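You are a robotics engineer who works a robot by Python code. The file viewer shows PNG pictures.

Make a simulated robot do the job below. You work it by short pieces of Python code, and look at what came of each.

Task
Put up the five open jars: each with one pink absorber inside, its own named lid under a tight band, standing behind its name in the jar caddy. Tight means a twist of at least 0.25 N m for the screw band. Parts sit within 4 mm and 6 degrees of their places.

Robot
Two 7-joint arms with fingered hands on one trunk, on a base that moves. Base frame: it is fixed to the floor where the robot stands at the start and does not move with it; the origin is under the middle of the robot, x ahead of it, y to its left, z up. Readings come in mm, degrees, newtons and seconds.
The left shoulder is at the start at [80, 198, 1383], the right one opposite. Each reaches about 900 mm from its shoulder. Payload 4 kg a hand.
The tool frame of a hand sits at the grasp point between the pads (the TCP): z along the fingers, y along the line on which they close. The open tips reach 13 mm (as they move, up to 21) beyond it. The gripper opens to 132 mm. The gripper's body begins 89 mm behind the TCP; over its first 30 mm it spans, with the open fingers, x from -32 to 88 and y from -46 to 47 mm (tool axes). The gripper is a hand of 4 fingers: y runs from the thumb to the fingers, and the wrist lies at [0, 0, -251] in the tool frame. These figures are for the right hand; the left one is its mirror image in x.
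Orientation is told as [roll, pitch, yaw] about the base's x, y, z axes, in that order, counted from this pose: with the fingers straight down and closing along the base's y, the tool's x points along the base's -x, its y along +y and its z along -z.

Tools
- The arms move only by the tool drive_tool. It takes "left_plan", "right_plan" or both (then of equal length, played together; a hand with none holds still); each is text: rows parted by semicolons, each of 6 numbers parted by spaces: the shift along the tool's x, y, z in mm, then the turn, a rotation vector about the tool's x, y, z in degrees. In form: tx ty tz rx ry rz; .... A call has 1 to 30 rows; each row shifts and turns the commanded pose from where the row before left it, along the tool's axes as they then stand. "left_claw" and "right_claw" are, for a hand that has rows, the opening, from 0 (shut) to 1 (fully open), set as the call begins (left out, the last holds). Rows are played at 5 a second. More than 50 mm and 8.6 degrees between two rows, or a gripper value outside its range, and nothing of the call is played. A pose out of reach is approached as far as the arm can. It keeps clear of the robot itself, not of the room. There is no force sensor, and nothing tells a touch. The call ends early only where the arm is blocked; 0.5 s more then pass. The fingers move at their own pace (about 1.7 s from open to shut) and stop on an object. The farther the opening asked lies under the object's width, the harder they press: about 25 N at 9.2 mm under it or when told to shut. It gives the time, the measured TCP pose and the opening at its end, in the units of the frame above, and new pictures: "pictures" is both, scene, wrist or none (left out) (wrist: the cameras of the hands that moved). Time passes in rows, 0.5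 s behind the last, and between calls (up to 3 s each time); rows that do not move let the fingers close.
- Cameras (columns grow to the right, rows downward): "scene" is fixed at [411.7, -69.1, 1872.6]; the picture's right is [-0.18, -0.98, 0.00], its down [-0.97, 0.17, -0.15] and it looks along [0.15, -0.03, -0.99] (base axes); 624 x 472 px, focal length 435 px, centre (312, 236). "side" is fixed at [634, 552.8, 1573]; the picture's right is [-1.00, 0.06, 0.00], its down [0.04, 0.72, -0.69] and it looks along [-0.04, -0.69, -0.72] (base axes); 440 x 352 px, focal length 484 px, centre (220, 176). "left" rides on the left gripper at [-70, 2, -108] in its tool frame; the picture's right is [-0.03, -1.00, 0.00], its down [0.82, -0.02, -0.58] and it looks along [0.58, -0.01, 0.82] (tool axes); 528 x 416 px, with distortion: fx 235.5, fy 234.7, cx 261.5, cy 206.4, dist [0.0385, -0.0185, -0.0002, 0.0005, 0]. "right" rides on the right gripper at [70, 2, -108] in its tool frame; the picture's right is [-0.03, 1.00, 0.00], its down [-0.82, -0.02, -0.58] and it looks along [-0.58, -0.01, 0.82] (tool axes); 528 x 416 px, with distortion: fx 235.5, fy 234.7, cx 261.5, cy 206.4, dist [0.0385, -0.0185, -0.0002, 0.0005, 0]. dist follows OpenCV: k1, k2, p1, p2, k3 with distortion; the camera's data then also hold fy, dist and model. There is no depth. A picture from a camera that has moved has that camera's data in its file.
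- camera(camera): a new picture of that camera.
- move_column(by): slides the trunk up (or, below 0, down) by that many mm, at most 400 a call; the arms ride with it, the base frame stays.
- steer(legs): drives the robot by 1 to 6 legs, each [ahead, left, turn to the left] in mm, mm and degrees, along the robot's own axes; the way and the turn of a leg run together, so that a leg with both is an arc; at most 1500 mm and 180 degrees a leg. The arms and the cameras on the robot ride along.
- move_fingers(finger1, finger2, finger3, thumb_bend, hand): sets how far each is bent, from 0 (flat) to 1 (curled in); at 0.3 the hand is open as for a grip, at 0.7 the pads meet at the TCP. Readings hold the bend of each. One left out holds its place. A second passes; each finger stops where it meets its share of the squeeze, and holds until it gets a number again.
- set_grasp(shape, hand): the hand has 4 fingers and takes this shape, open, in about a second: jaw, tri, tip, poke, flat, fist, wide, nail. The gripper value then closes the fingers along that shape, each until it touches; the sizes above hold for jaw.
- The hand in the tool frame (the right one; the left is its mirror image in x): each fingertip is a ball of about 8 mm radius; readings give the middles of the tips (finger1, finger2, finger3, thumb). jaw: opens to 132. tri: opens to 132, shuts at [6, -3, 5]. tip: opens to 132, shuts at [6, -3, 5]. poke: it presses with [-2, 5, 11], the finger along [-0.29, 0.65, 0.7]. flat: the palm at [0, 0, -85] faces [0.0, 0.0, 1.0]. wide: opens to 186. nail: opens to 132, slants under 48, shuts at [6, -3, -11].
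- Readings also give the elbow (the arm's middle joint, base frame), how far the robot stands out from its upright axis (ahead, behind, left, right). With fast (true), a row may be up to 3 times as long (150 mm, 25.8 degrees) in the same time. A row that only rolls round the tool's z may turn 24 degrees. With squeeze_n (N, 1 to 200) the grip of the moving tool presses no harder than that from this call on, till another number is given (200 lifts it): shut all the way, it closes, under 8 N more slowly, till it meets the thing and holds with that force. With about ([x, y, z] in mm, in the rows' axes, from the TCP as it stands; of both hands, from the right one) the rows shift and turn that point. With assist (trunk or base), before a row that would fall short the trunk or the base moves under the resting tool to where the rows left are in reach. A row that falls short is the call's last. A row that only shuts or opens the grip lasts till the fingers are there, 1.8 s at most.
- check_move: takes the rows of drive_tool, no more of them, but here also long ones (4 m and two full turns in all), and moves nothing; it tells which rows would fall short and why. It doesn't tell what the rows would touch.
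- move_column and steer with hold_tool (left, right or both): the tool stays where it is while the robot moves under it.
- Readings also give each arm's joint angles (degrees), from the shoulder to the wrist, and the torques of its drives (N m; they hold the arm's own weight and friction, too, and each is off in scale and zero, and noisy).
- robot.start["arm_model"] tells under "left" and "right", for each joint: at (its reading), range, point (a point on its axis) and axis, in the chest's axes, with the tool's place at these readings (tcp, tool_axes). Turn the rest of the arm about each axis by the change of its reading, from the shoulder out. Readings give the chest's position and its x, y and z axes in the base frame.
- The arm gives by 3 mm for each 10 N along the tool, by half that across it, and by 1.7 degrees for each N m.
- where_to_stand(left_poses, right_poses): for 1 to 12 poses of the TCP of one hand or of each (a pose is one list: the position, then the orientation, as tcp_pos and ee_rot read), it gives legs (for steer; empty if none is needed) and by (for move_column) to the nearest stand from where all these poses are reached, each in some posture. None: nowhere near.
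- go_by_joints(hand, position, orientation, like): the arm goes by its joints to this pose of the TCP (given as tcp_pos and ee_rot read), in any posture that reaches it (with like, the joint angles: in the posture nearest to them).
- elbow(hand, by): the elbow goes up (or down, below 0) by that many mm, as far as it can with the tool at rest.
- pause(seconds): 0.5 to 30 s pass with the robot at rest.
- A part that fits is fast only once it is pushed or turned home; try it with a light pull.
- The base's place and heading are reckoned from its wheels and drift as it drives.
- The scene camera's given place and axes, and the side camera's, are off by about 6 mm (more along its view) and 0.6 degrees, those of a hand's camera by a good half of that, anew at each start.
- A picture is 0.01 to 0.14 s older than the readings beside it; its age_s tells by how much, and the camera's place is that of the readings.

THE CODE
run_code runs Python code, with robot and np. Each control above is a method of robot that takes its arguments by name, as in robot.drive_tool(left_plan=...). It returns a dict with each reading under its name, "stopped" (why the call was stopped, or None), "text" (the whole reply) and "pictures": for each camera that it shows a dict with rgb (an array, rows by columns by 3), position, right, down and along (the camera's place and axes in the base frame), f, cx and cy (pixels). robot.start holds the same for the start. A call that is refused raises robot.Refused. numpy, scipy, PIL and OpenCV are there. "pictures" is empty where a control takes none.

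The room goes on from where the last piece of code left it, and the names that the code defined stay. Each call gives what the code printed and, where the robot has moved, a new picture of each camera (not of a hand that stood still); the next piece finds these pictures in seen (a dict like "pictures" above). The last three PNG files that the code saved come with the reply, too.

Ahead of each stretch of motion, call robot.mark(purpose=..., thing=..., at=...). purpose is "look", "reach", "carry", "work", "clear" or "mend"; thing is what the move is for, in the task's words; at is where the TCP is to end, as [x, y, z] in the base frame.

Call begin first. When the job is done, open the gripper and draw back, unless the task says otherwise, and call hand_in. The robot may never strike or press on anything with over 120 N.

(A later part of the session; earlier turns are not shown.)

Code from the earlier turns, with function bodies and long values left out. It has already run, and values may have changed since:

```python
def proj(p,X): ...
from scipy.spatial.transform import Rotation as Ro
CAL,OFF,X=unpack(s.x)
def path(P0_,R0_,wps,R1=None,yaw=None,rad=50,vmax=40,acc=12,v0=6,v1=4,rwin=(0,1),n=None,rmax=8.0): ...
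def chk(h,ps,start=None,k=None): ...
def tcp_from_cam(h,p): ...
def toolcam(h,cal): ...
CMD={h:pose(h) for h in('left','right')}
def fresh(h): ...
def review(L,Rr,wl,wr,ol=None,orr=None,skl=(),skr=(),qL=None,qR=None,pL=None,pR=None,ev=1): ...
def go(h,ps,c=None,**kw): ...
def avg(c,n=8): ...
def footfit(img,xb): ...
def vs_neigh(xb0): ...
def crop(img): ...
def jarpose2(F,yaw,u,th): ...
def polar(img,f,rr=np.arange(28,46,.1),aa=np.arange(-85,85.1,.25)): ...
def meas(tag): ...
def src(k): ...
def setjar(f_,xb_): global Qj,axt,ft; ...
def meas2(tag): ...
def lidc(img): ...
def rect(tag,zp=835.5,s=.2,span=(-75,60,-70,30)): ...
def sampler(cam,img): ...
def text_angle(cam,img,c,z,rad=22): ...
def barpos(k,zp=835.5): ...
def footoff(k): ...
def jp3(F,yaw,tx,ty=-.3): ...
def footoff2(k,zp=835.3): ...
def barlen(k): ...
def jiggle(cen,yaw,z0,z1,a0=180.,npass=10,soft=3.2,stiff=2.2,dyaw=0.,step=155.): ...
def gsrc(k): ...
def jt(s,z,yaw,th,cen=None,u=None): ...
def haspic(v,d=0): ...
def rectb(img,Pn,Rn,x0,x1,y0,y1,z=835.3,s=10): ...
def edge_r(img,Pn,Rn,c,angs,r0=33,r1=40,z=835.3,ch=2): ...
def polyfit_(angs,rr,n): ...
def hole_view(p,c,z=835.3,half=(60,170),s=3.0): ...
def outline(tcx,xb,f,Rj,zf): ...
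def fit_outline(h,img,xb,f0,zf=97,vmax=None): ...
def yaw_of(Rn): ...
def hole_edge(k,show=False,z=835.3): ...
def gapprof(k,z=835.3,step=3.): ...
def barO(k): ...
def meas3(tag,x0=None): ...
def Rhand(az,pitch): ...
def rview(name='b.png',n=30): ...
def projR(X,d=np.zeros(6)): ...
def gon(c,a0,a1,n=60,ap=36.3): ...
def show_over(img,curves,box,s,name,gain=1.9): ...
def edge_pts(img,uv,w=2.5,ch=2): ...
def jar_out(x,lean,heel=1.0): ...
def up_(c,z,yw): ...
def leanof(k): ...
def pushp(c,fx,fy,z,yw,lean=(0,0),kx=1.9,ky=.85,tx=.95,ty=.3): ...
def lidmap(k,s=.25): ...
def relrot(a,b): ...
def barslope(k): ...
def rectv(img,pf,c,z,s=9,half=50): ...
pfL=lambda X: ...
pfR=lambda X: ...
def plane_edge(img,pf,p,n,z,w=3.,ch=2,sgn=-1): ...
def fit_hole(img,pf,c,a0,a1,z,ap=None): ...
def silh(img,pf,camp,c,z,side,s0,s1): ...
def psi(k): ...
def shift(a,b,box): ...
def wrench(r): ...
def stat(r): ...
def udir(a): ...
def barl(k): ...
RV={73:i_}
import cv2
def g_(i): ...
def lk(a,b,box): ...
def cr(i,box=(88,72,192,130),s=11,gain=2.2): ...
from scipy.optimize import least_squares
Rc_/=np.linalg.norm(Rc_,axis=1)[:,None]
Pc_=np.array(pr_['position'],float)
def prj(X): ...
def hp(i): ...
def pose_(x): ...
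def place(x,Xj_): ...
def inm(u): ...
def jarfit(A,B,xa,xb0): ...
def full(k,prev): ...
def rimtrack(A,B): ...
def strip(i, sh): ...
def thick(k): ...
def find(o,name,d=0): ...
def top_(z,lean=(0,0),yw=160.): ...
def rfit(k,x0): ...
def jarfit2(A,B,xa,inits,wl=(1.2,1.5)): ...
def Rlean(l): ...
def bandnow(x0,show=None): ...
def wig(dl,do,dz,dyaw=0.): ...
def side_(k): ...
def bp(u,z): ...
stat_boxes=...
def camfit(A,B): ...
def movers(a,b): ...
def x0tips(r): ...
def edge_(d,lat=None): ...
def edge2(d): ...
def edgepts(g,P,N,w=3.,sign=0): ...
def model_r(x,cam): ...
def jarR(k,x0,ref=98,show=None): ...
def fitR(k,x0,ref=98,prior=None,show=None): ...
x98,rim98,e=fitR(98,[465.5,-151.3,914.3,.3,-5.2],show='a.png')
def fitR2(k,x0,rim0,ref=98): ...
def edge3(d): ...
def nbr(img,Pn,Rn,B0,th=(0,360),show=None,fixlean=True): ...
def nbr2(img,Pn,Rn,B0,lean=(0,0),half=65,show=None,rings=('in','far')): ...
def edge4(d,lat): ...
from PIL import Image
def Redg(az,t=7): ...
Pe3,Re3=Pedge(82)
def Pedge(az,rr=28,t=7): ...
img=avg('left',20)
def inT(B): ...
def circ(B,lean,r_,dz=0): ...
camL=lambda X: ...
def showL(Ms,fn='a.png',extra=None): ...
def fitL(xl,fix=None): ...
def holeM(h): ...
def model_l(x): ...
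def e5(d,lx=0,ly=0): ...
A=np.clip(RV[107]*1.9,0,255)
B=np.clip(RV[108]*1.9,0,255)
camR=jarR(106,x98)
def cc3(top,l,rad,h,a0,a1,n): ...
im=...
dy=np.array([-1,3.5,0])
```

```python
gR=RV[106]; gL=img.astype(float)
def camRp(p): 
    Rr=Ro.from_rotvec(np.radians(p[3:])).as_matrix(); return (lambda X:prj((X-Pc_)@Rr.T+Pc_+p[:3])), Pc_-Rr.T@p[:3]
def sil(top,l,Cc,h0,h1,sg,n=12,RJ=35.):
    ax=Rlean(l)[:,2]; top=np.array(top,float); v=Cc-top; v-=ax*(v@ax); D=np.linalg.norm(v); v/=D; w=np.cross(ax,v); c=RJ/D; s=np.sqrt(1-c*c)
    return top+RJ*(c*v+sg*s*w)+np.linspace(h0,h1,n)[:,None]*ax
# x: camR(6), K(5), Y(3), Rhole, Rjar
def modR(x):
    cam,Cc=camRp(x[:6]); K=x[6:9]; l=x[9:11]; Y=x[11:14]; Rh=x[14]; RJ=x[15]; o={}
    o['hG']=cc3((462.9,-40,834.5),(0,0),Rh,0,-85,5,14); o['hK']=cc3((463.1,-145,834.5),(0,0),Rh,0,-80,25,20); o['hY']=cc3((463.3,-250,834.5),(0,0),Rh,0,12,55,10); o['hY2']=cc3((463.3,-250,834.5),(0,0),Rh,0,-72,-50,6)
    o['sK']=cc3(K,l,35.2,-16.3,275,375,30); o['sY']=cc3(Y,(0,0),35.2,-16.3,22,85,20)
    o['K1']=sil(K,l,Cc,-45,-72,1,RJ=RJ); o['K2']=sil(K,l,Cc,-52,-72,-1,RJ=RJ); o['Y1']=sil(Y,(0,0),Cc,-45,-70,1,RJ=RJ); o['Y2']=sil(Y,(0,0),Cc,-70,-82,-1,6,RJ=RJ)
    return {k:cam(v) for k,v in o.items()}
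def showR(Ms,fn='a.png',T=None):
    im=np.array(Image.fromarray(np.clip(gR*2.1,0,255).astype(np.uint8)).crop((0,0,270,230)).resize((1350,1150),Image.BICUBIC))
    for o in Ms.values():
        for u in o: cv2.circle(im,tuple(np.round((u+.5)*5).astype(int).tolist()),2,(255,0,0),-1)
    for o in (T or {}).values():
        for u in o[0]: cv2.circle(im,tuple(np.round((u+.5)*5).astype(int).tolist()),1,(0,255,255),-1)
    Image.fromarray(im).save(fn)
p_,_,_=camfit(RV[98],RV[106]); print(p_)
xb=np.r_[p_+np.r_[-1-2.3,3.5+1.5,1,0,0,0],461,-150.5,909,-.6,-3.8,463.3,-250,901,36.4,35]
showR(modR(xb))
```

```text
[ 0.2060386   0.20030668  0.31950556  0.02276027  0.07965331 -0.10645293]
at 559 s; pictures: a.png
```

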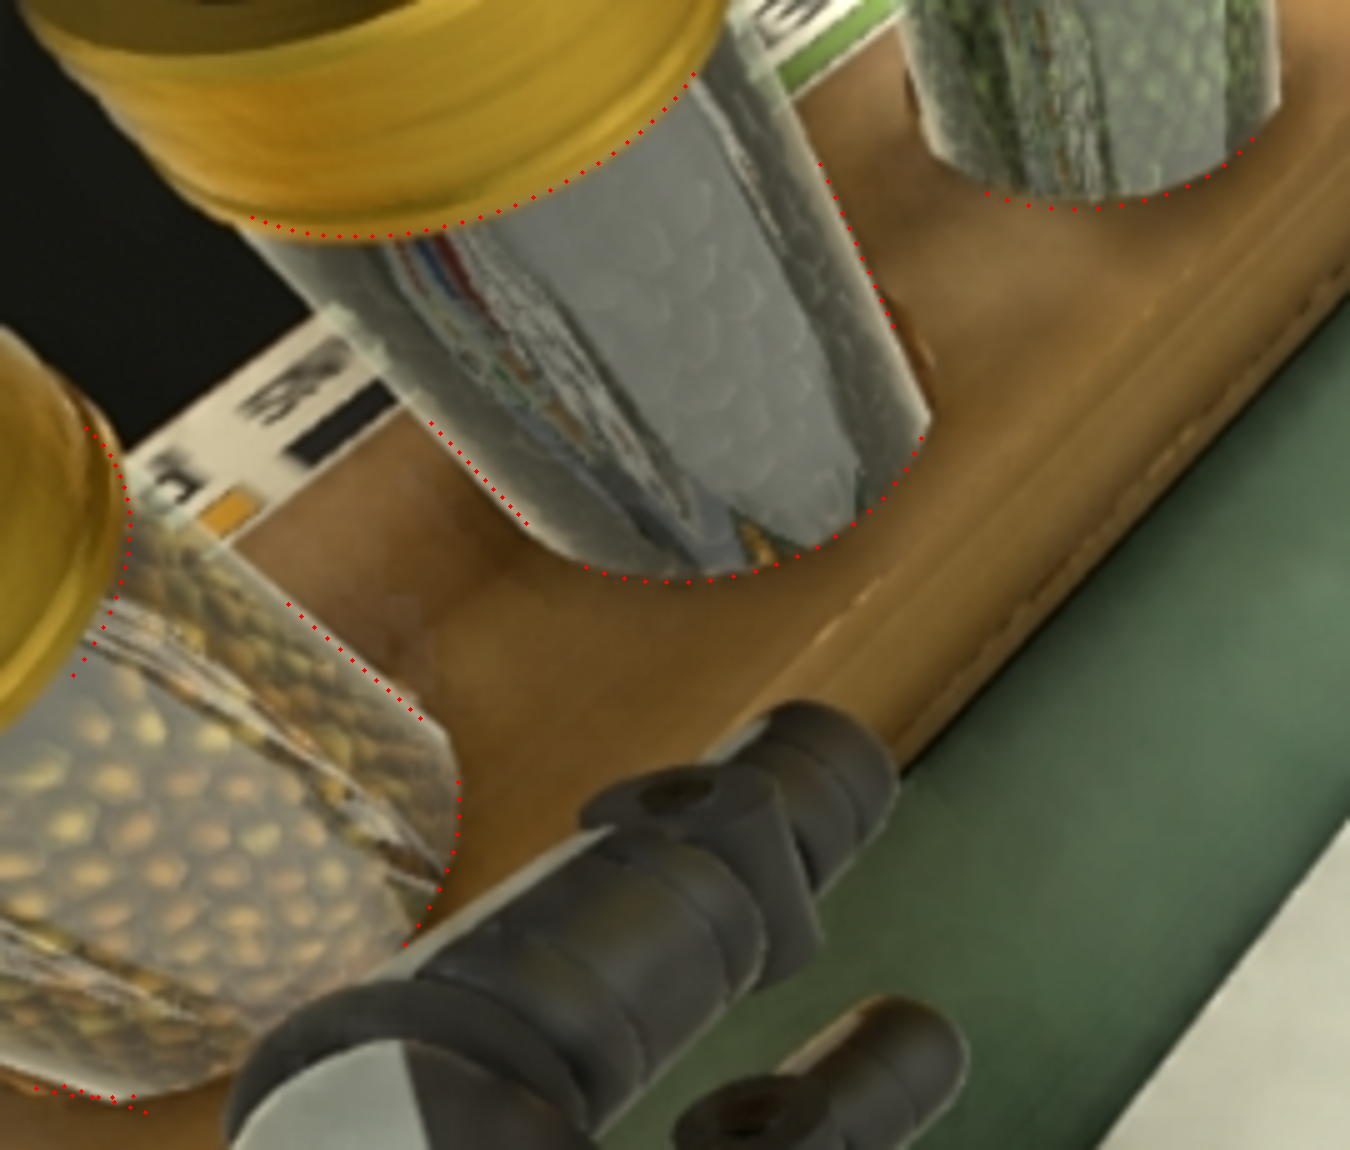

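```python
def fitB(xb,mod,g,prior,ws=(4,3,2,1.5,1.5),skip=()):
    for w in ws:
        T={}
        for k,o in mod(xb).items():
            if k in skip: continue
            d=np.gradient(o,axis=0); N=np.c_[d[:,1],-d[:,0]]; N/=np.linalg.norm(N,axis=1)[:,None]
            t,s=edgepts(g,o,N,w); T[k]=(o+N*np.nan_to_num(t)[:,None],N)
        def f(y):
            M=mod(y); return np.r_[np.concatenate([((M[k]-t[0])*t[1]).sum(1) for k,t in T.items()])/.25,prior(y)]
        s=least_squares(f,xb,loss='soft_l1'); xb=s.x
    M=mod(xb); cov=np.linalg.inv(s.jac.T@s.jac)
    return xb,T,{k:round(float(np.abs(((M[k]-t[0])*t[1]).sum(1)).mean()),2) for k,t in T.items()},cov
prR=lambda y:np.r_[y[3:6]/.5,(y[14]-36.4)/.4,(y[15]-35)/.3,(y[11:13]-[463.3,-250])/.8]
x0_=xb.copy(); x0_[13]=903
xb2,T,e,cov=fitB(x0_,modR,gR,prR,skip=('Y2','hY2'))
print(xb2.round(2),e); v=np.zeros(16); v[8]=1; v[13]=-1; print('K-Y',v@xb2,np.sqrt(v@cov@v))
showR(modR(xb2),T=T)
```

```text
[ 7.1000e-01  4.5400e+00 -1.4000e-01  2.2000e-01  1.2300e+00 -2.1000e-01
  4.7001e+02 -1.5612e+02  9.1395e+02 -5.7000e-01 -4.0400e+00  4.6377e+02
 -2.4774e+02  9.0289e+02  3.7050e+01  3.3380e+01] {'hG': 0.4, 'hK': 0.35, 'hY': 0.41, 'sK': 0.13, 'sY': 0.21, 'K1': 0.13, 'K2': 0.05, 'Y1': 0.19}
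K-Y 11.052517484771101 1.4947153990673518
at 559 s; pictures: a.png
```

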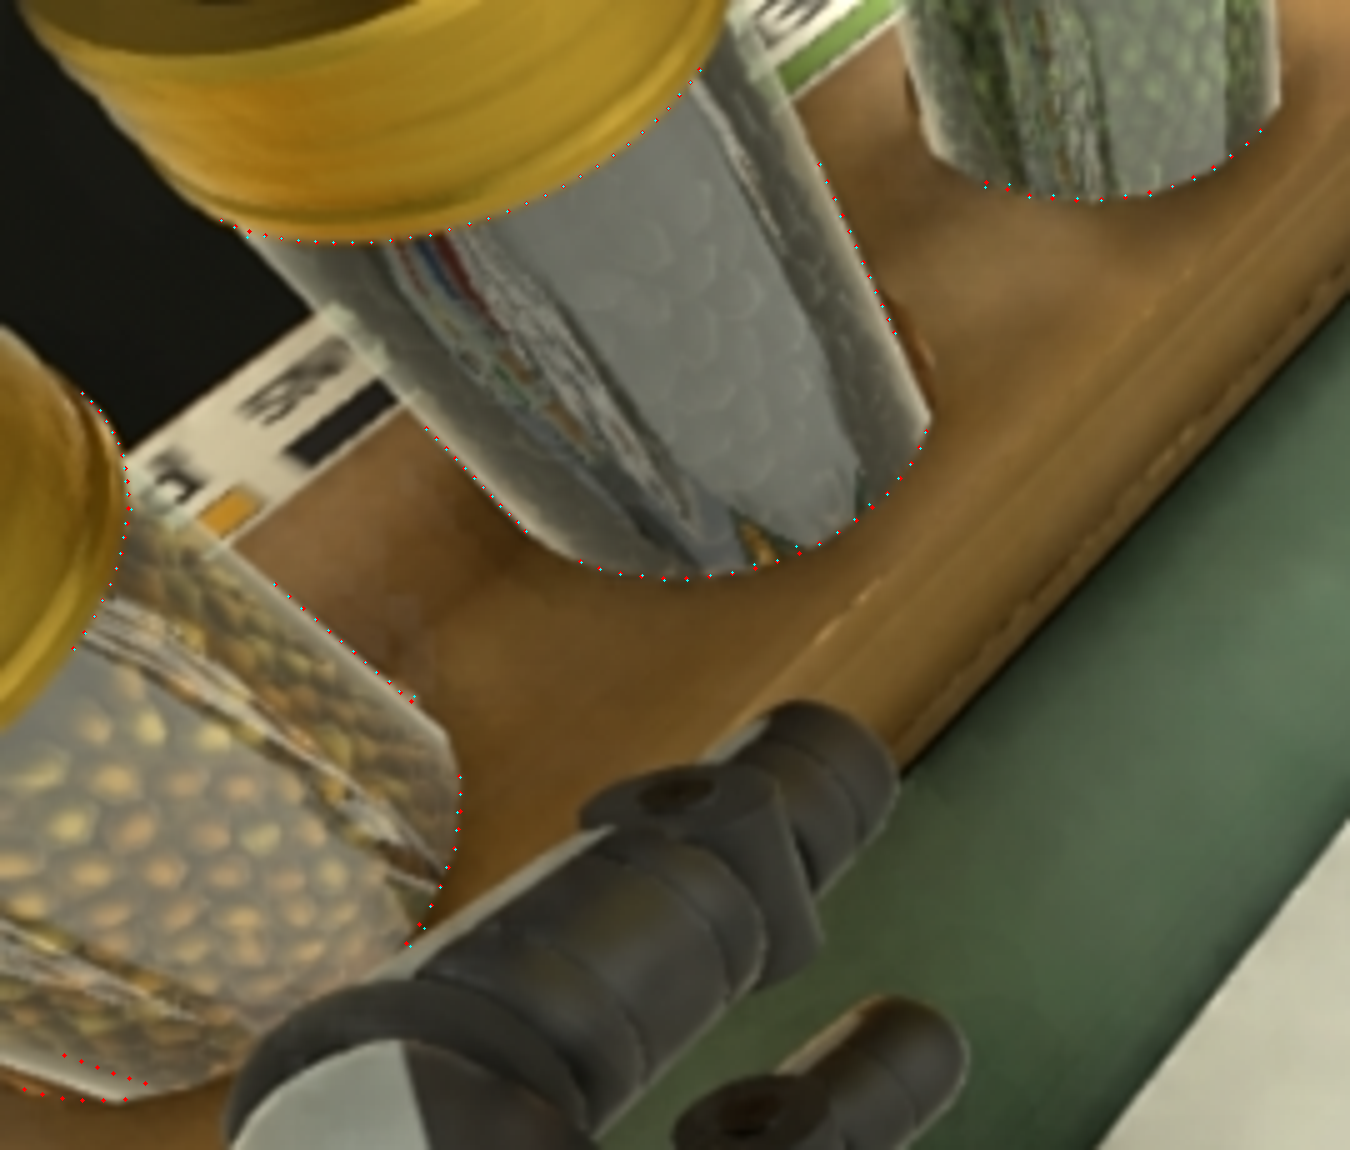

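```python
np.set_printoptions(suppress=True,linewidth=200)
def modR(x):
    cam,Cc=camRp(x[:6]); K=x[6:9]; l=x[9:11]; Y=x[11:14]; Rh=x[14]; RJ=x[15]; Rs=x[16]; o={}
    o['hG']=cc3((462.9,-40,834.5),(0,0),Rh,0,-85,5,14); o['hK']=cc3((463.1,-145,834.5),(0,0),Rh,0,-80,25,20); o['hY']=cc3((463.3,-250,834.5),(0,0),Rh,0,12,55,10); o['hY2']=cc3((463.3,-250,834.5),(0,0),Rh,0,-72,-50,6)
    o['sK']=cc3(K,l,Rs,-16.3,275,375,30); o['sY']=cc3(Y,(0,0),Rs,-16.3,10,75,20)
    o['K1']=sil(K,l,Cc,-45,-72,1,RJ=RJ); o['K2']=sil(K,l,Cc,-52,-72,-1,RJ=RJ); o['Y1']=sil(Y,(0,0),Cc,-45,-64,1,RJ=RJ); o['Y2']=sil(Y,(0,0),Cc,-74,-84,-1,6,RJ=RJ)
    return {k:cam(v) for k,v in o.items()}
def rimc(y): return (y[6:9]-Rlean(y[9:11])[:,2]*(y[8]-834.5))[:2]
for rot in (.1,.4):
    prR=lambda y:np.r_[y[3:6]/rot,(y[14]-36.4)/.4,(y[15]-35)/.5,(y[16]-35.5)/1.5,(y[11:13]-[463.3,-250])/.6,(rimc(y)-[461.7,-145.7])/.15]
    x0_=np.r_[xb,36]; x0_[13]=903
    xb2,T,e,cov=fitB(x0_,modR,gR,prR,skip=('hY2',))
    print(xb2.round(2),e); v=np.zeros(17); v[8]=1; v[13]=-1; print('K-Y',v@xb2,np.sqrt(v@cov@v))
showR(modR(xb2),T=T)
```

```text
[  -1.2     5.36    3.44    0.06    0.05    0.01  463.63 -153.02  911.71    1.51   -4.55  463.77 -249.17  905.43   36.58   34.91   37.39] {'hG': 0.44, 'hK': 0.36, 'hY': 0.37, 'sK': 0.17, 'sY': 0.59, 'K1': 0.15, 'K2': 0.08, 'Y1': 0.06, 'Y2': 0.38}
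K-Y 6.282287131308749 0.9202707905428315
[  -0.44    5.4     2.28    0.06    0.48    0.01  461.82 -152.33  909.8     0.16   -4.19  463.7  -249.33  903.14   36.84   35.05   36.94] {'hG': 0.48, 'hK': 0.3, 'hY': 0.38, 'sK': 0.14, 'sY': 0.22, 'K1': 0.09, 'K2': 0.08, 'Y1': 0.08, 'Y2': 0.47}
K-Y 6.667305830074724 0.8894118985135463
at 559 s; pictures: a.png
```

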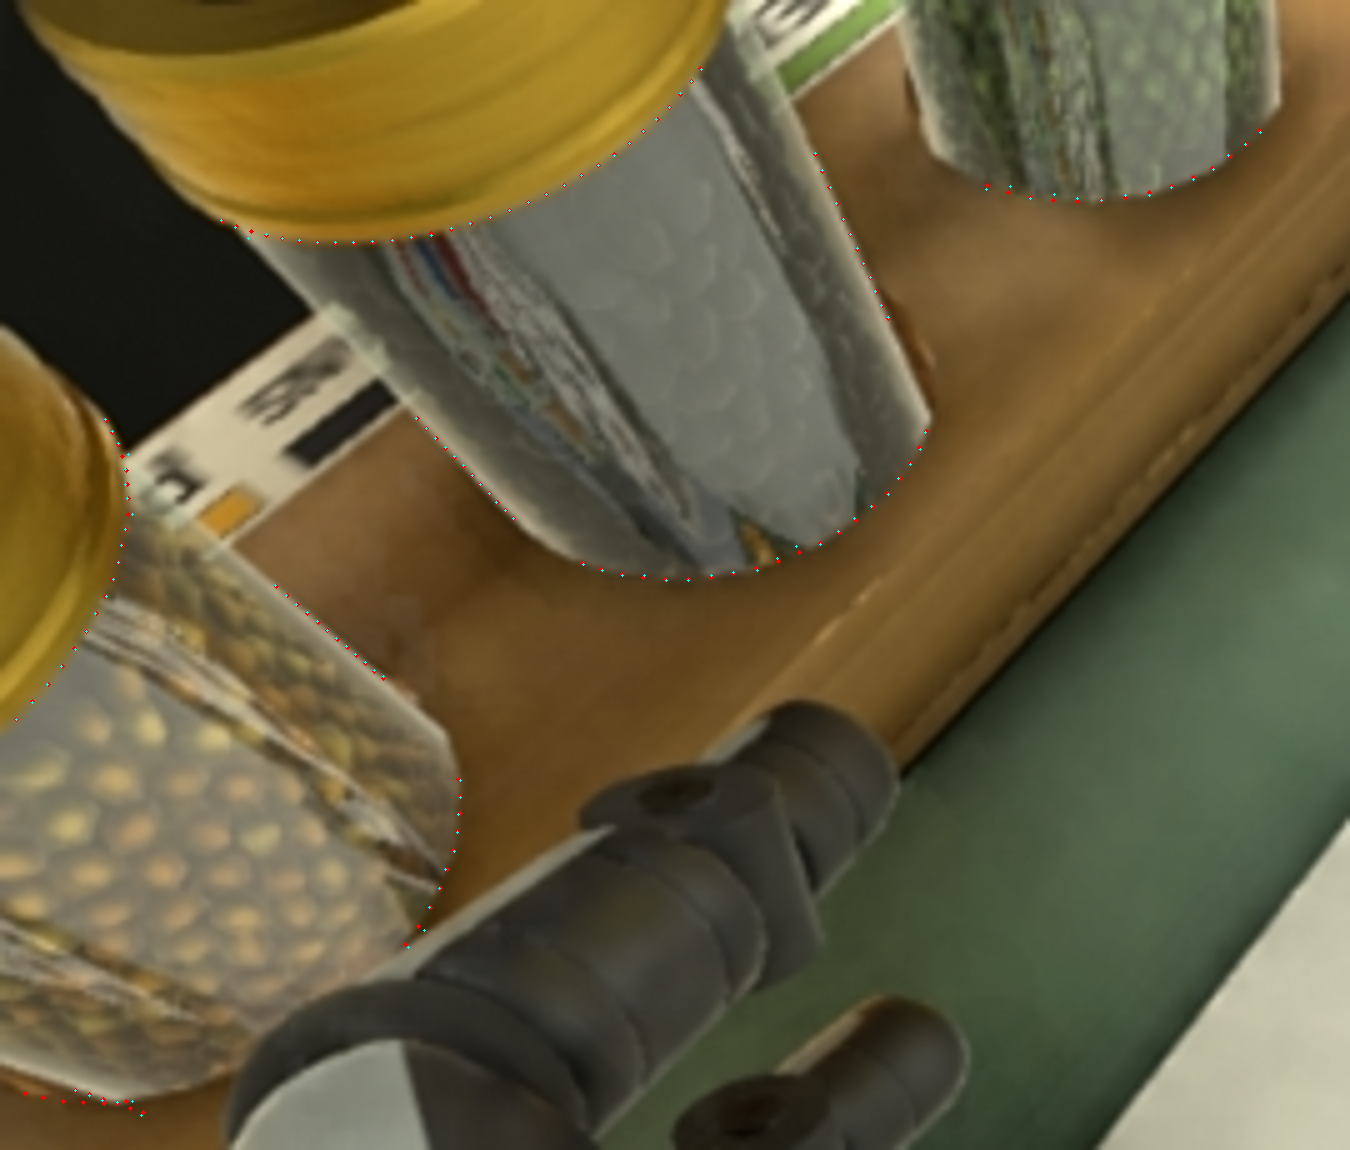

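```python
robot.mark(purpose='look',thing='black beans jar: measure its height against its neighbours',at=[463,-143,937])
ps=[e5(10,-2,2),e5(2),(Pe3+np.array([-.5,-1,4.5]),Re3)]
r=go('left',ps,quiet=True)
r=go('left',[CMD['left']],c=84,quiet=True); stat(r); print(r['left_opening'] if 'left_opening' in r else [k for k in r if 'left' in k])
img=avg('left',30); p0=fresh('left'); Pn,Rn=tcp_from_cam('left',p0); print(Pn)
Image.fromarray(np.clip(img*2.0,0,255).astype(np.uint8)).crop((150,0,380,340)).resize((920,1360),Image.BICUBIC).save('a.png')
```

```text
t 561.6 F [0.4 0.4 3.8] Mz -0.01 z 936.1 ez -0.4 twist 0.01 yaw 81.8
['left_tcp_pos', 'left_ee_rot', 'left_grip_width', 'left_shape', 'left_bend', 'left_fingertips', 'left_joint angles', 'left_joint torques', 'left_elbow', "left joints allow a turn about the tool's z of", 'trunk travel left (down, up)']
[ 463.69385953 -140.50270173  935.326796  ]
at 562 s; pictures: scene, left, side, a.png
```

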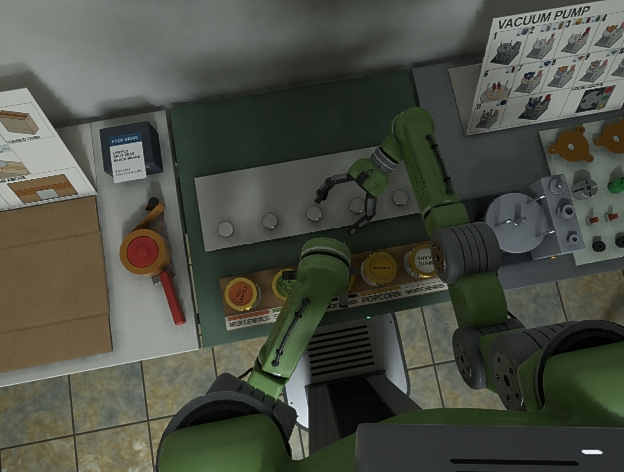

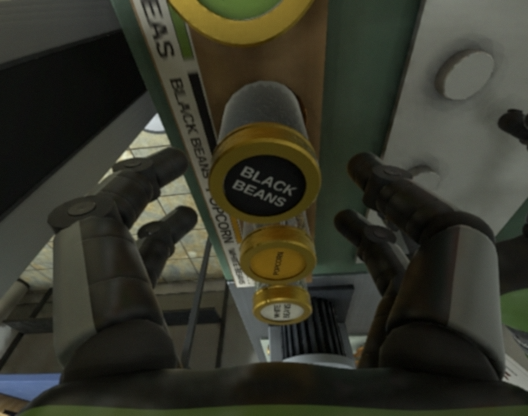

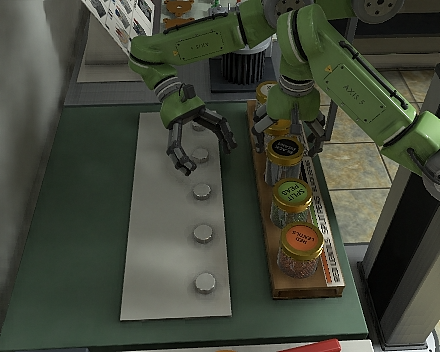

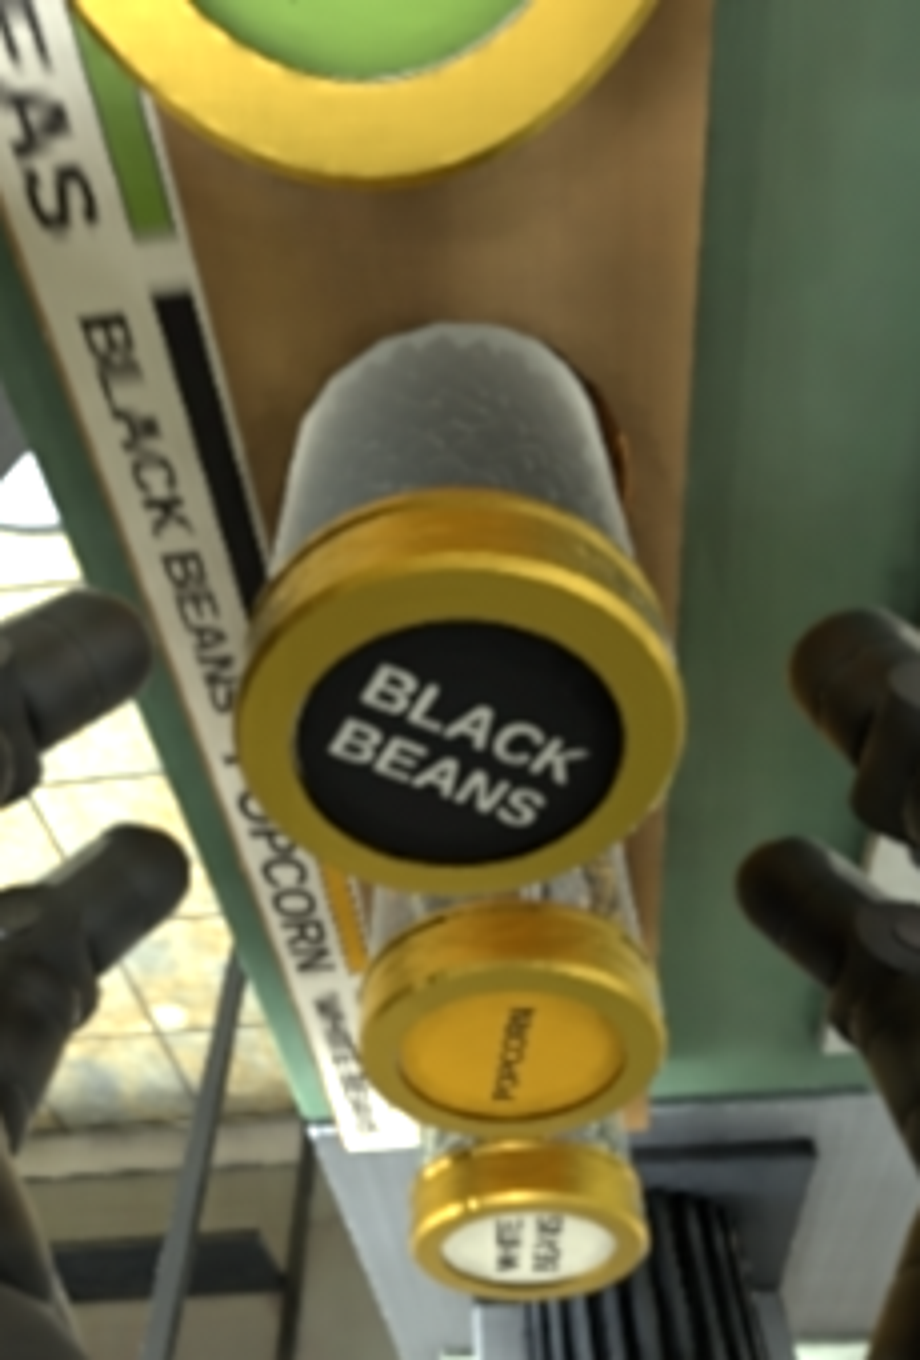

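```python
tcm=toolcam('left',CAL); tcm['rgb']=img; gL=img.astype(float)
camL=lambda X:proj(tcm,(np.array(X)-Pn)@Rn); CL_=Pn+Rn@tcm['position']; print(CL_)
# x: K(5), Y(3), W(3), G(3), Rin, Rs, hs, Rfar
def modL(x):
    K=x[:3]; l=x[3:5]; Y=x[5:8]; Wc=x[8:11]; G=x[11:14]; Ri,Rs,hs,Rf=x[14:18]; o={}
    o['Ki']=cc3(K,l,Ri,0,-5,175,30); o['Ks']=cc3(K,l,Rs,hs,28,140,30); o['Kf']=cc3(K,l,Rf,-.33,195,335,26)
    o['Yi']=cc3(Y,(0,0),Ri,0,0,180,24); o['Ys']=cc3(Y,(0,0),Rs,hs,35,140,24); o['Yf']=cc3(Y,(0,0),Rf,-.33,195,345,24)
    o['Wi']=cc3(Wc,(0,0),Ri,0,0,180,16); o['Ws']=cc3(Wc,(0,0),Rs,hs,35,140,16); o['Wf']=cc3(Wc,(0,0),Rf,-.33,195,345,16)
    o['Gi']=cc3(G,(0,0),Ri,0,225,290,16)
    return {k:camL(v) for k,v in o.items()}
def showL2(Ms,fn='a.png',T=None,box=(190,110,340,340),z=6):
    im=np.array(Image.fromarray(np.clip(img*2.0,0,255).astype(np.uint8)).crop(box).resize(((box[2]-box[0])*z,(box[3]-box[1])*z),Image.BICUBIC))
    for o in Ms.values():
        for u in o: cv2.circle(im,tuple(np.round((u-box[:2]+.5)*z).astype(int).tolist()),2,(255,0,0),-1)
    for o in (T or {}).values():
        for u in o[0]: cv2.circle(im,tuple(np.round((u-box[:2]+.5)*z).astype(int).tolist()),1,(0,255,255),-1)
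    Image.fromarray(im).save(fn)
xl0=np.r_[461,-151,914.5,-.6,-3.8,463.5,-249.5,907,463.6,-354.4,906.5,462.9,-39.3,909,26.64,36.9,-16.3,34.85]
prL=lambda y:np.r_[(y[14]-26.64)/.01,(y[15]-36.9)/1,(y[16]+16.3)/1.5,(y[17]-34.85)/.5,(y[13]-908)/5]
xl2,T,e,cov=fitB(xl0,modL,gL,prL,ws=(2.5,2,1.5,1.2,1.2))
print(xl2.round(2),e); print(np.sqrt(np.diag(cov)).round(2))
showL2(modL(xl2),T=T)
try: bandnow([12,0,18,0,-3])
except Exception as ex: print(ex)
```

```text
[ 469.87876239  -57.47935546 1032.97853294]
[ 461.77 -152.43  911.39    0.06   -3.96  464.2  -251.68  903.49  462.58 -353.83  904.81  462.76  -40.06  900.09   26.64   37.12  -17.3    36.3 ] {'Ki': 0.13, 'Ks': 0.56, 'Kf': 0.6, 'Yi': 0.32, 'Ys': 0.41, 'Yf': 0.32, 'Wi': 0.25, 'Ws': 0.3, 'Wf': 0.32, 'Gi': 0.3}
[0.04 0.19 0.32 0.2  0.27 0.09 0.59 0.47 0.14 1.32 0.63 0.34 0.22 3.02 0.01 0.16 0.25 0.22]
band in tool [ 8.07  0.46 14.49  1.59  6.51] base [ 461.9 -150.2  922. ] lean [ 0.  13.7] label 21.5 TCP [ 463.7 -140.5  935.3]
at 562 s; pictures: a.png
```

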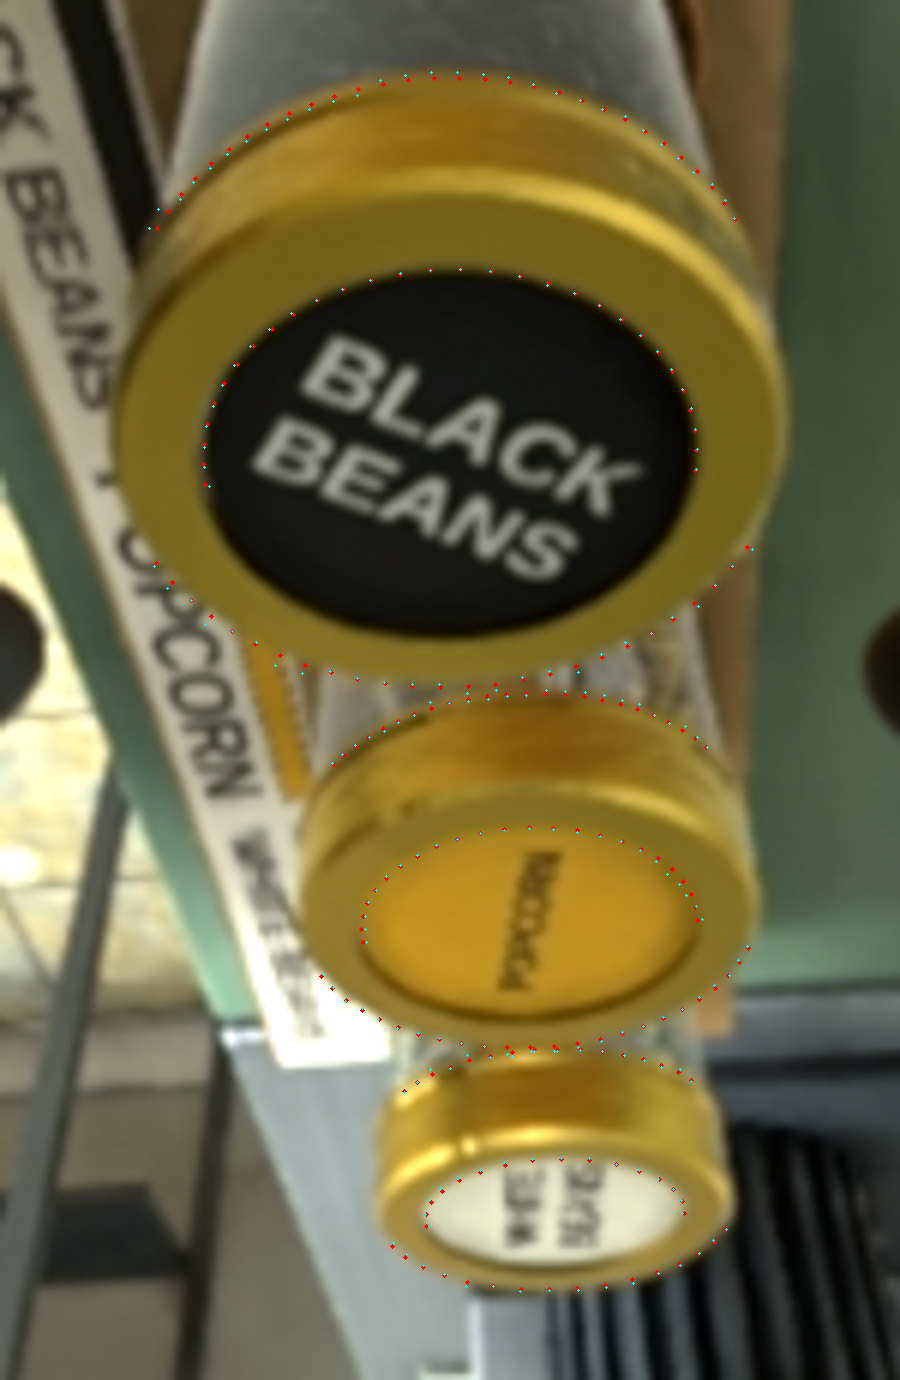

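```python
KCEN=np.array([461.7,-151.3])
def Ppair(xy,ztip,Rr,sx=-18): return np.r_[xy,ztip]-Rr@np.array([sx,0,5.])
Re4=Re3; Pe4=Ppair(KCEN+28.3*udir(265),924.85-3.6,Re4); print(Pe4)
ps=path(*CMD['left'],[CMD['left'][0]+[0,-8,9],Pe4+[0,0,15]],rad=8,vmax=10)
ps2=[(Pe4+[0,0,z],Re4) for z in (8,2,-5,-12,-18,-22)]
chk('left',ps+ps2); review(ps+ps2,None,0,88,ev=2)
```

```text
[ 456.83185409 -196.58085505  928.40637894]
left 13 1 every row is in reach
0 L [463, -147, 942] [-39, -54, 78, 95, 74, -157, -78] ('cG', 50) | R [615, -185, 866] [0, 3, 69, 2, 99, -139, 19] ('tray', 32) | LR 103
2 L [461, -164, 945] [-42, -52, 79, 93, 74, -156, -76] ('cY', 39) | R [615, -185, 866] [0, 3, 69, 2, 99, -139, 19] ('tray', 32) | LR 102
4 L [459, -181, 944] [-45, -50, 80, 90, 73, -155, -74] ('cY', 29) | R [615, -185, 866] [0, 3, 69, 2, 99, -139, 19] ('tray', 32) | LR 88
6 L [457, -197, 943] [-48, -48, 80, 88, 72, -154, -72] ('cY', 25) | R [615, -185, 866] [0, 3, 69, 2, 99, -139, 19] ('tray', 32) | LR 73
8 L [457, -197, 930] [-48, -46, 75, 89, 70, -152, -74] ('cY', 12) | R [615, -185, 866] [0, 3, 69, 2, 99, -139, 19] ('tray', 32) | LR 74
10 L [457, -197, 916] [-48, -44, 71, 91, 67, -150, -76] ('cY', -2) | R [615, -185, 866] [0, 3, 69, 2, 99, -139, 19] ('tray', 32) | LR 76
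12 L [457, -197, 906] [-48, -43, 68, 92, 66, -148, -78] ('cY', -9) | R [615, -185, 866] [0, 3, 69, 2, 99, -139, 19] ('tray', 32) | LR 77
at 562 s; pictures: scene, side
```

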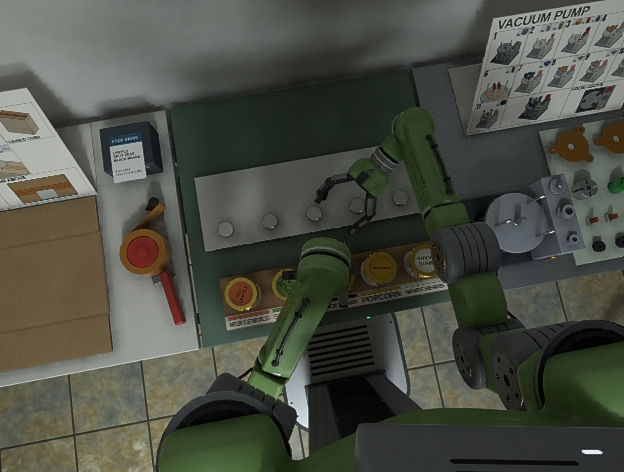

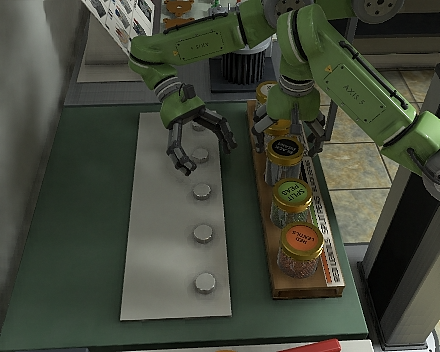

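```python
side562=avg('side',30); left562=img.copy(); side_(110)
robot.mark(purpose='work',thing='black beans jar: press its low rim down into the caddy',at=Pe4.round().tolist())
r=go('left',ps,c=0,quiet=True)
r=go('left',[CMD['left']],c=0,quiet=True); print(r['left_grip_width'],r['left_fingertips'],r['left_tcp_pos'])
if r['left_grip_width']>3:
    r=go('left',[CMD['left']],c=0,quiet=True); print(r['left_grip_width'],r['left_fingertips'])
def e6(d,lx=0,ly=0): return Pe4+np.array([-1.5*d/18+lx,1.0*d/18+ly,-d]),Re4
r=go('left',[e6(-8),e6(-2),e6(3),e6(6)],quiet=True); stat(r); print(r['left_tcp_pos'],r['left_fingertips'])
i2=avg('left',8); Image.fromarray(np.clip(i2*2.0,0,255).astype(np.uint8)).crop((150,0,380,300)).resize((920,1200),Image.BICUBIC).save('a.png')
```

```text
15.8 [[-17.7, 15.9, 4.8], [18.1, 16.2, 5.2], [17.0, -15.2, 5.3], [-17.8, -15.7, 4.8]] [457.6, -196.9, 943.2]
0.2 [[-17.8, 6.7, 6.9], [17.7, 7.0, 5.7], [17.9, -6.5, 6.1], [-18.8, -7.0, 5.2]]
   t 566.1 F [-1.5  1.3 19.4] Mz -0.03 z 929.2 ez 6.8 twist 0.04 yaw 81.8
[455.2, -197.1, 929.2] [[-17.6, 3.9, 4.0], [17.5, 4.3, 4.5], [17.5, -5.0, 4.8], [-18.4, -5.7, 4.5]]
at 566 s; pictures: scene, left, side, b.png, a.png
```

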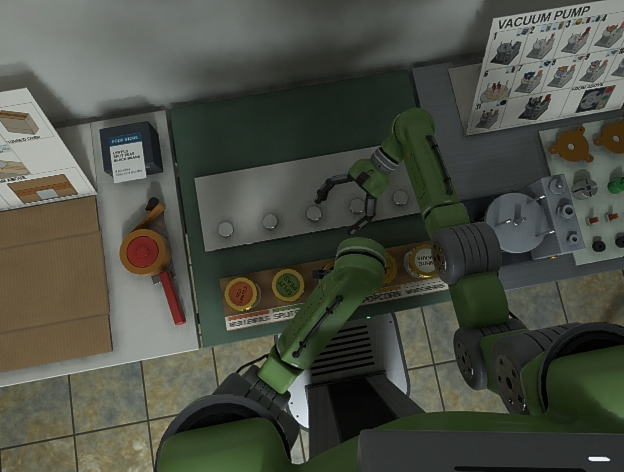

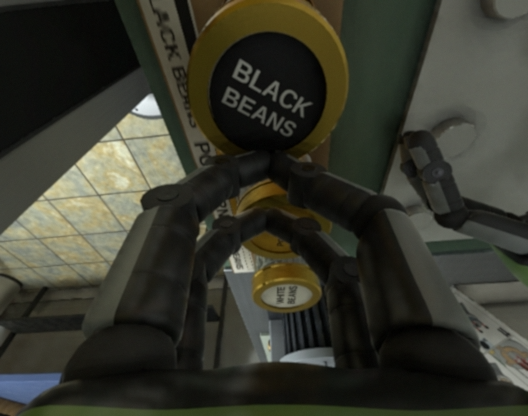

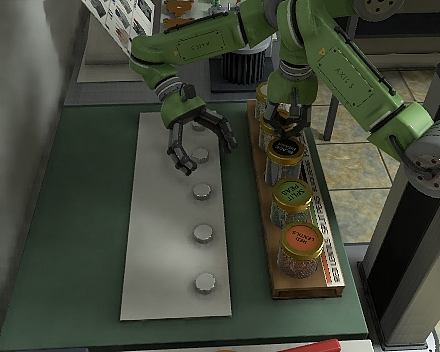

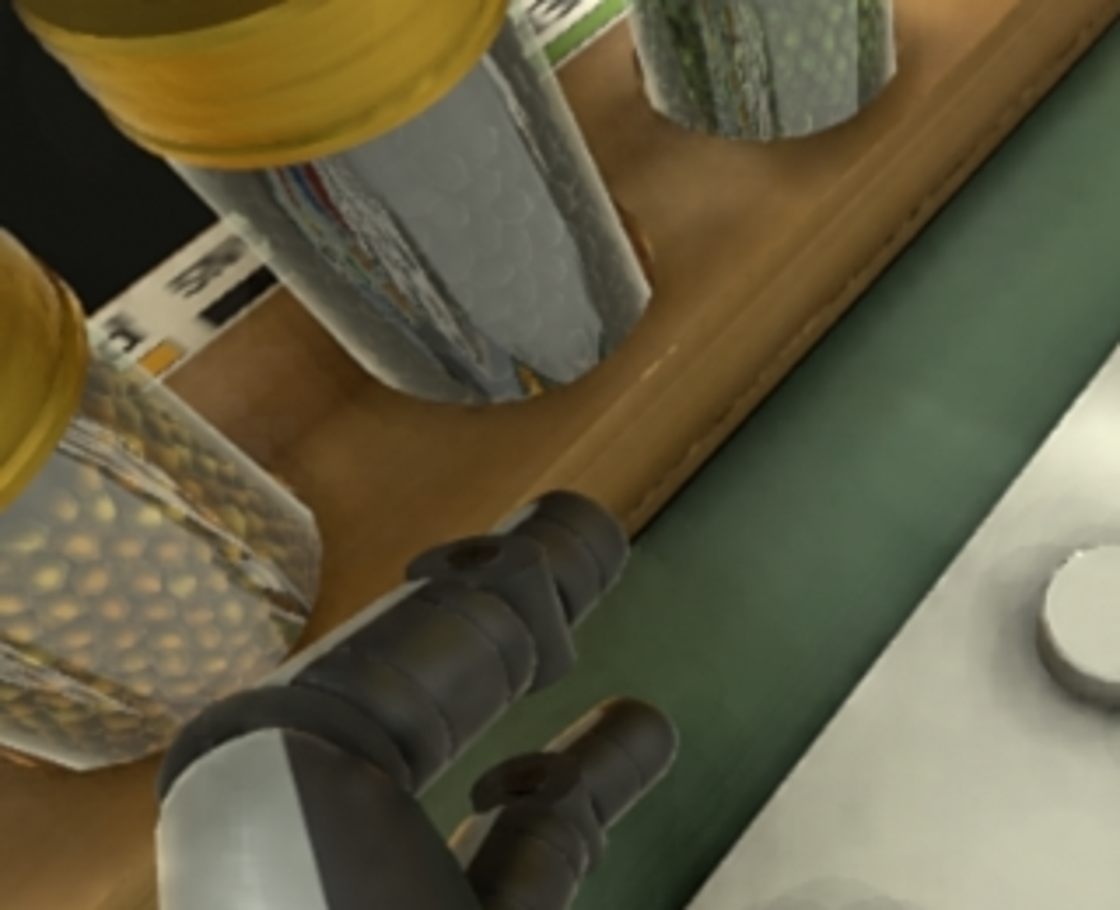

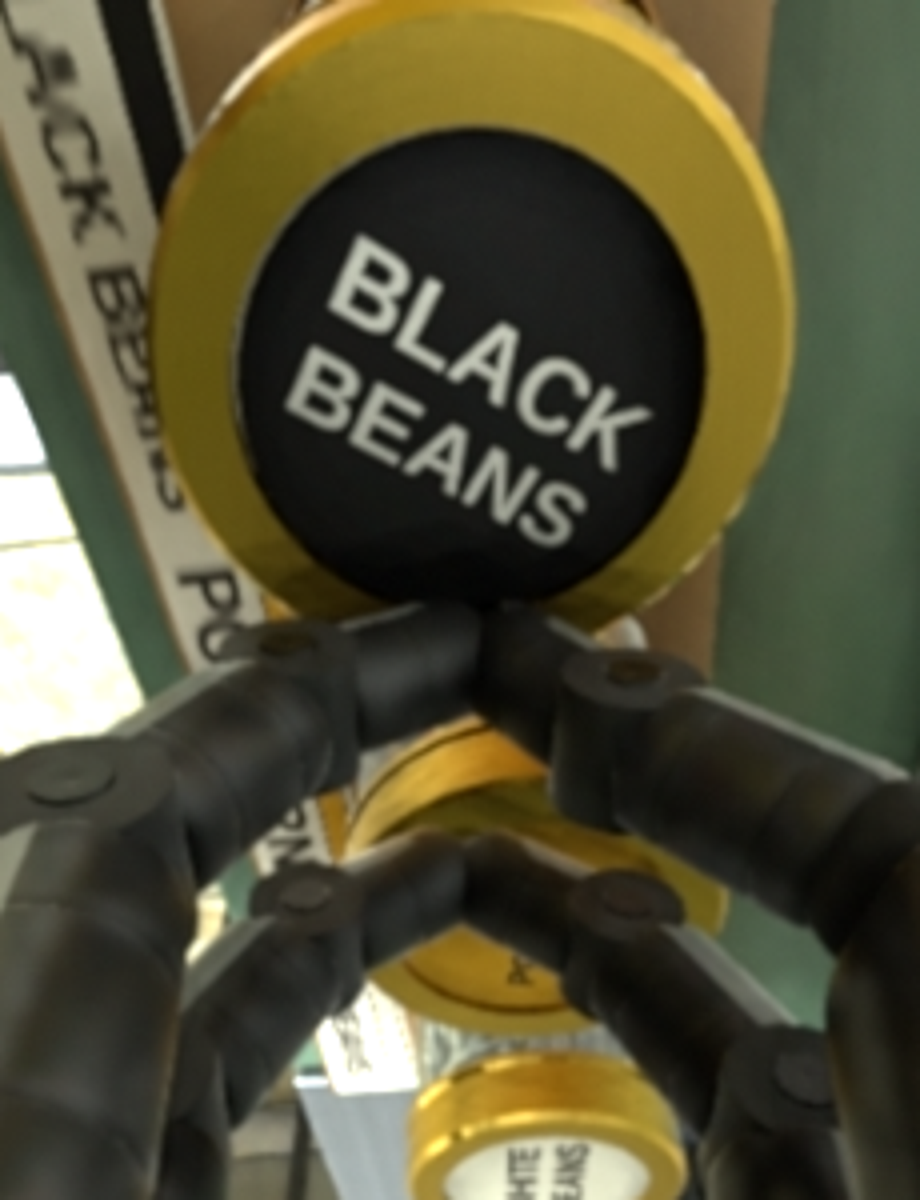

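```python
left566=avg('left',25); cam566=tcp_from_cam('left',fresh('left'))
r=go('left',[e6(10,0,1),e6(14,0,2),e6(18,0,3),e6(18,0,3)],quiet=True); stat(r); print(r['left_tcp_pos'],r['left_fingertips'])
side_(111); print(fitR2(111,np.r_[x98[:3],-.6,-3.8],rim98)); movers(110,111)
```

```text
t 567.0 F [-2.  -0.3 41.2] Mz -0.03 z 927.6 ez 17.2 twist 0.03 yaw 81.8
[454.9, -197.1, 927.6] [[-17.6, 3.9, 4.0], [17.5, 4.3, 4.5], [17.5, -5.0, 4.8], [-18.4, -5.7, 4.5]]
(array([-1.34550278, -4.30926456]), np.float64(0.1434520255305073))
110 111 cam [ 1.58  1.   -0.29 -0.02  0.06 -0.06] 0.26 band [-1.    0.47] beans [-0.04  0.26]
at 567 s; pictures: scene, side, b.png
```

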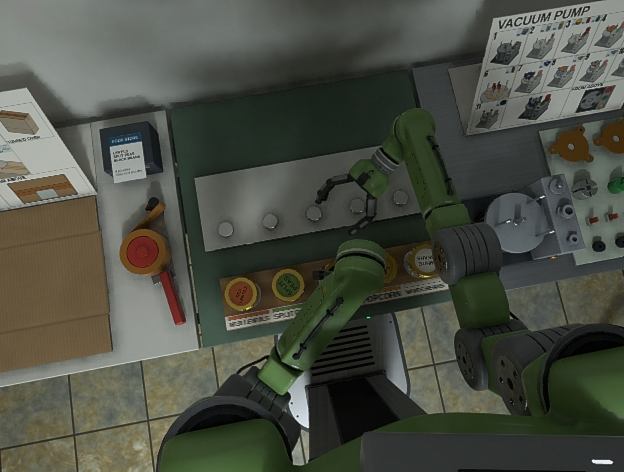

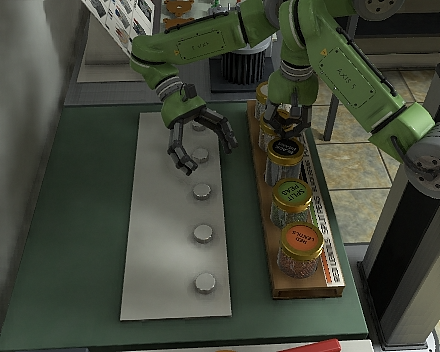

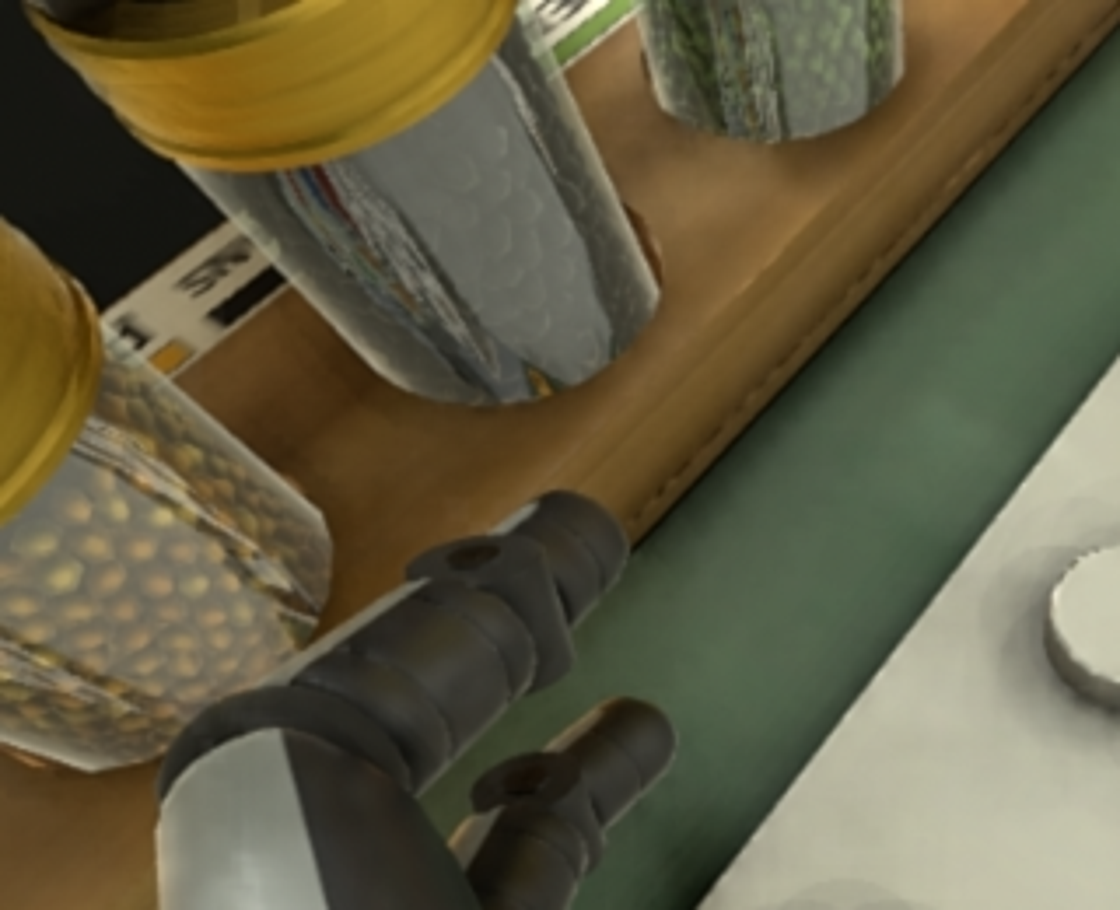

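```python
r=go('left',[e6(20,0,3),e6(22,0,3),e6(22.5,0,3),e6(22.5,0,3)],quiet=True); stat(r); print(r['left_tcp_pos'],r['left_fingertips'])
side_(112); print(fitR2(112,np.r_[x98[:3],-1.3,-4.5],rim98)); movers(111,112)
```

```text
t 567.9 F [-1.4  0.  49.9] Mz 0.02 z 926.3 ez 20.4 twist -0.02 yaw 81.8
[456.4, -196.9, 926.3] [[-18.4, 3.4, 3.0], [17.5, 4.3, 4.5], [17.5, -5.0, 4.8], [-18.7, -5.2, 3.2]]
(array([-1.40580227, -4.47159936]), np.float64(0.1553334380041658))
111 112 cam [ 0.28 -0.29 -0.12 -0.01  0.02 -0.01] 0.04 band [-0.13  0.23] beans [-0.19 -0.03]
at 568 s; pictures: scene, side, b.png
```

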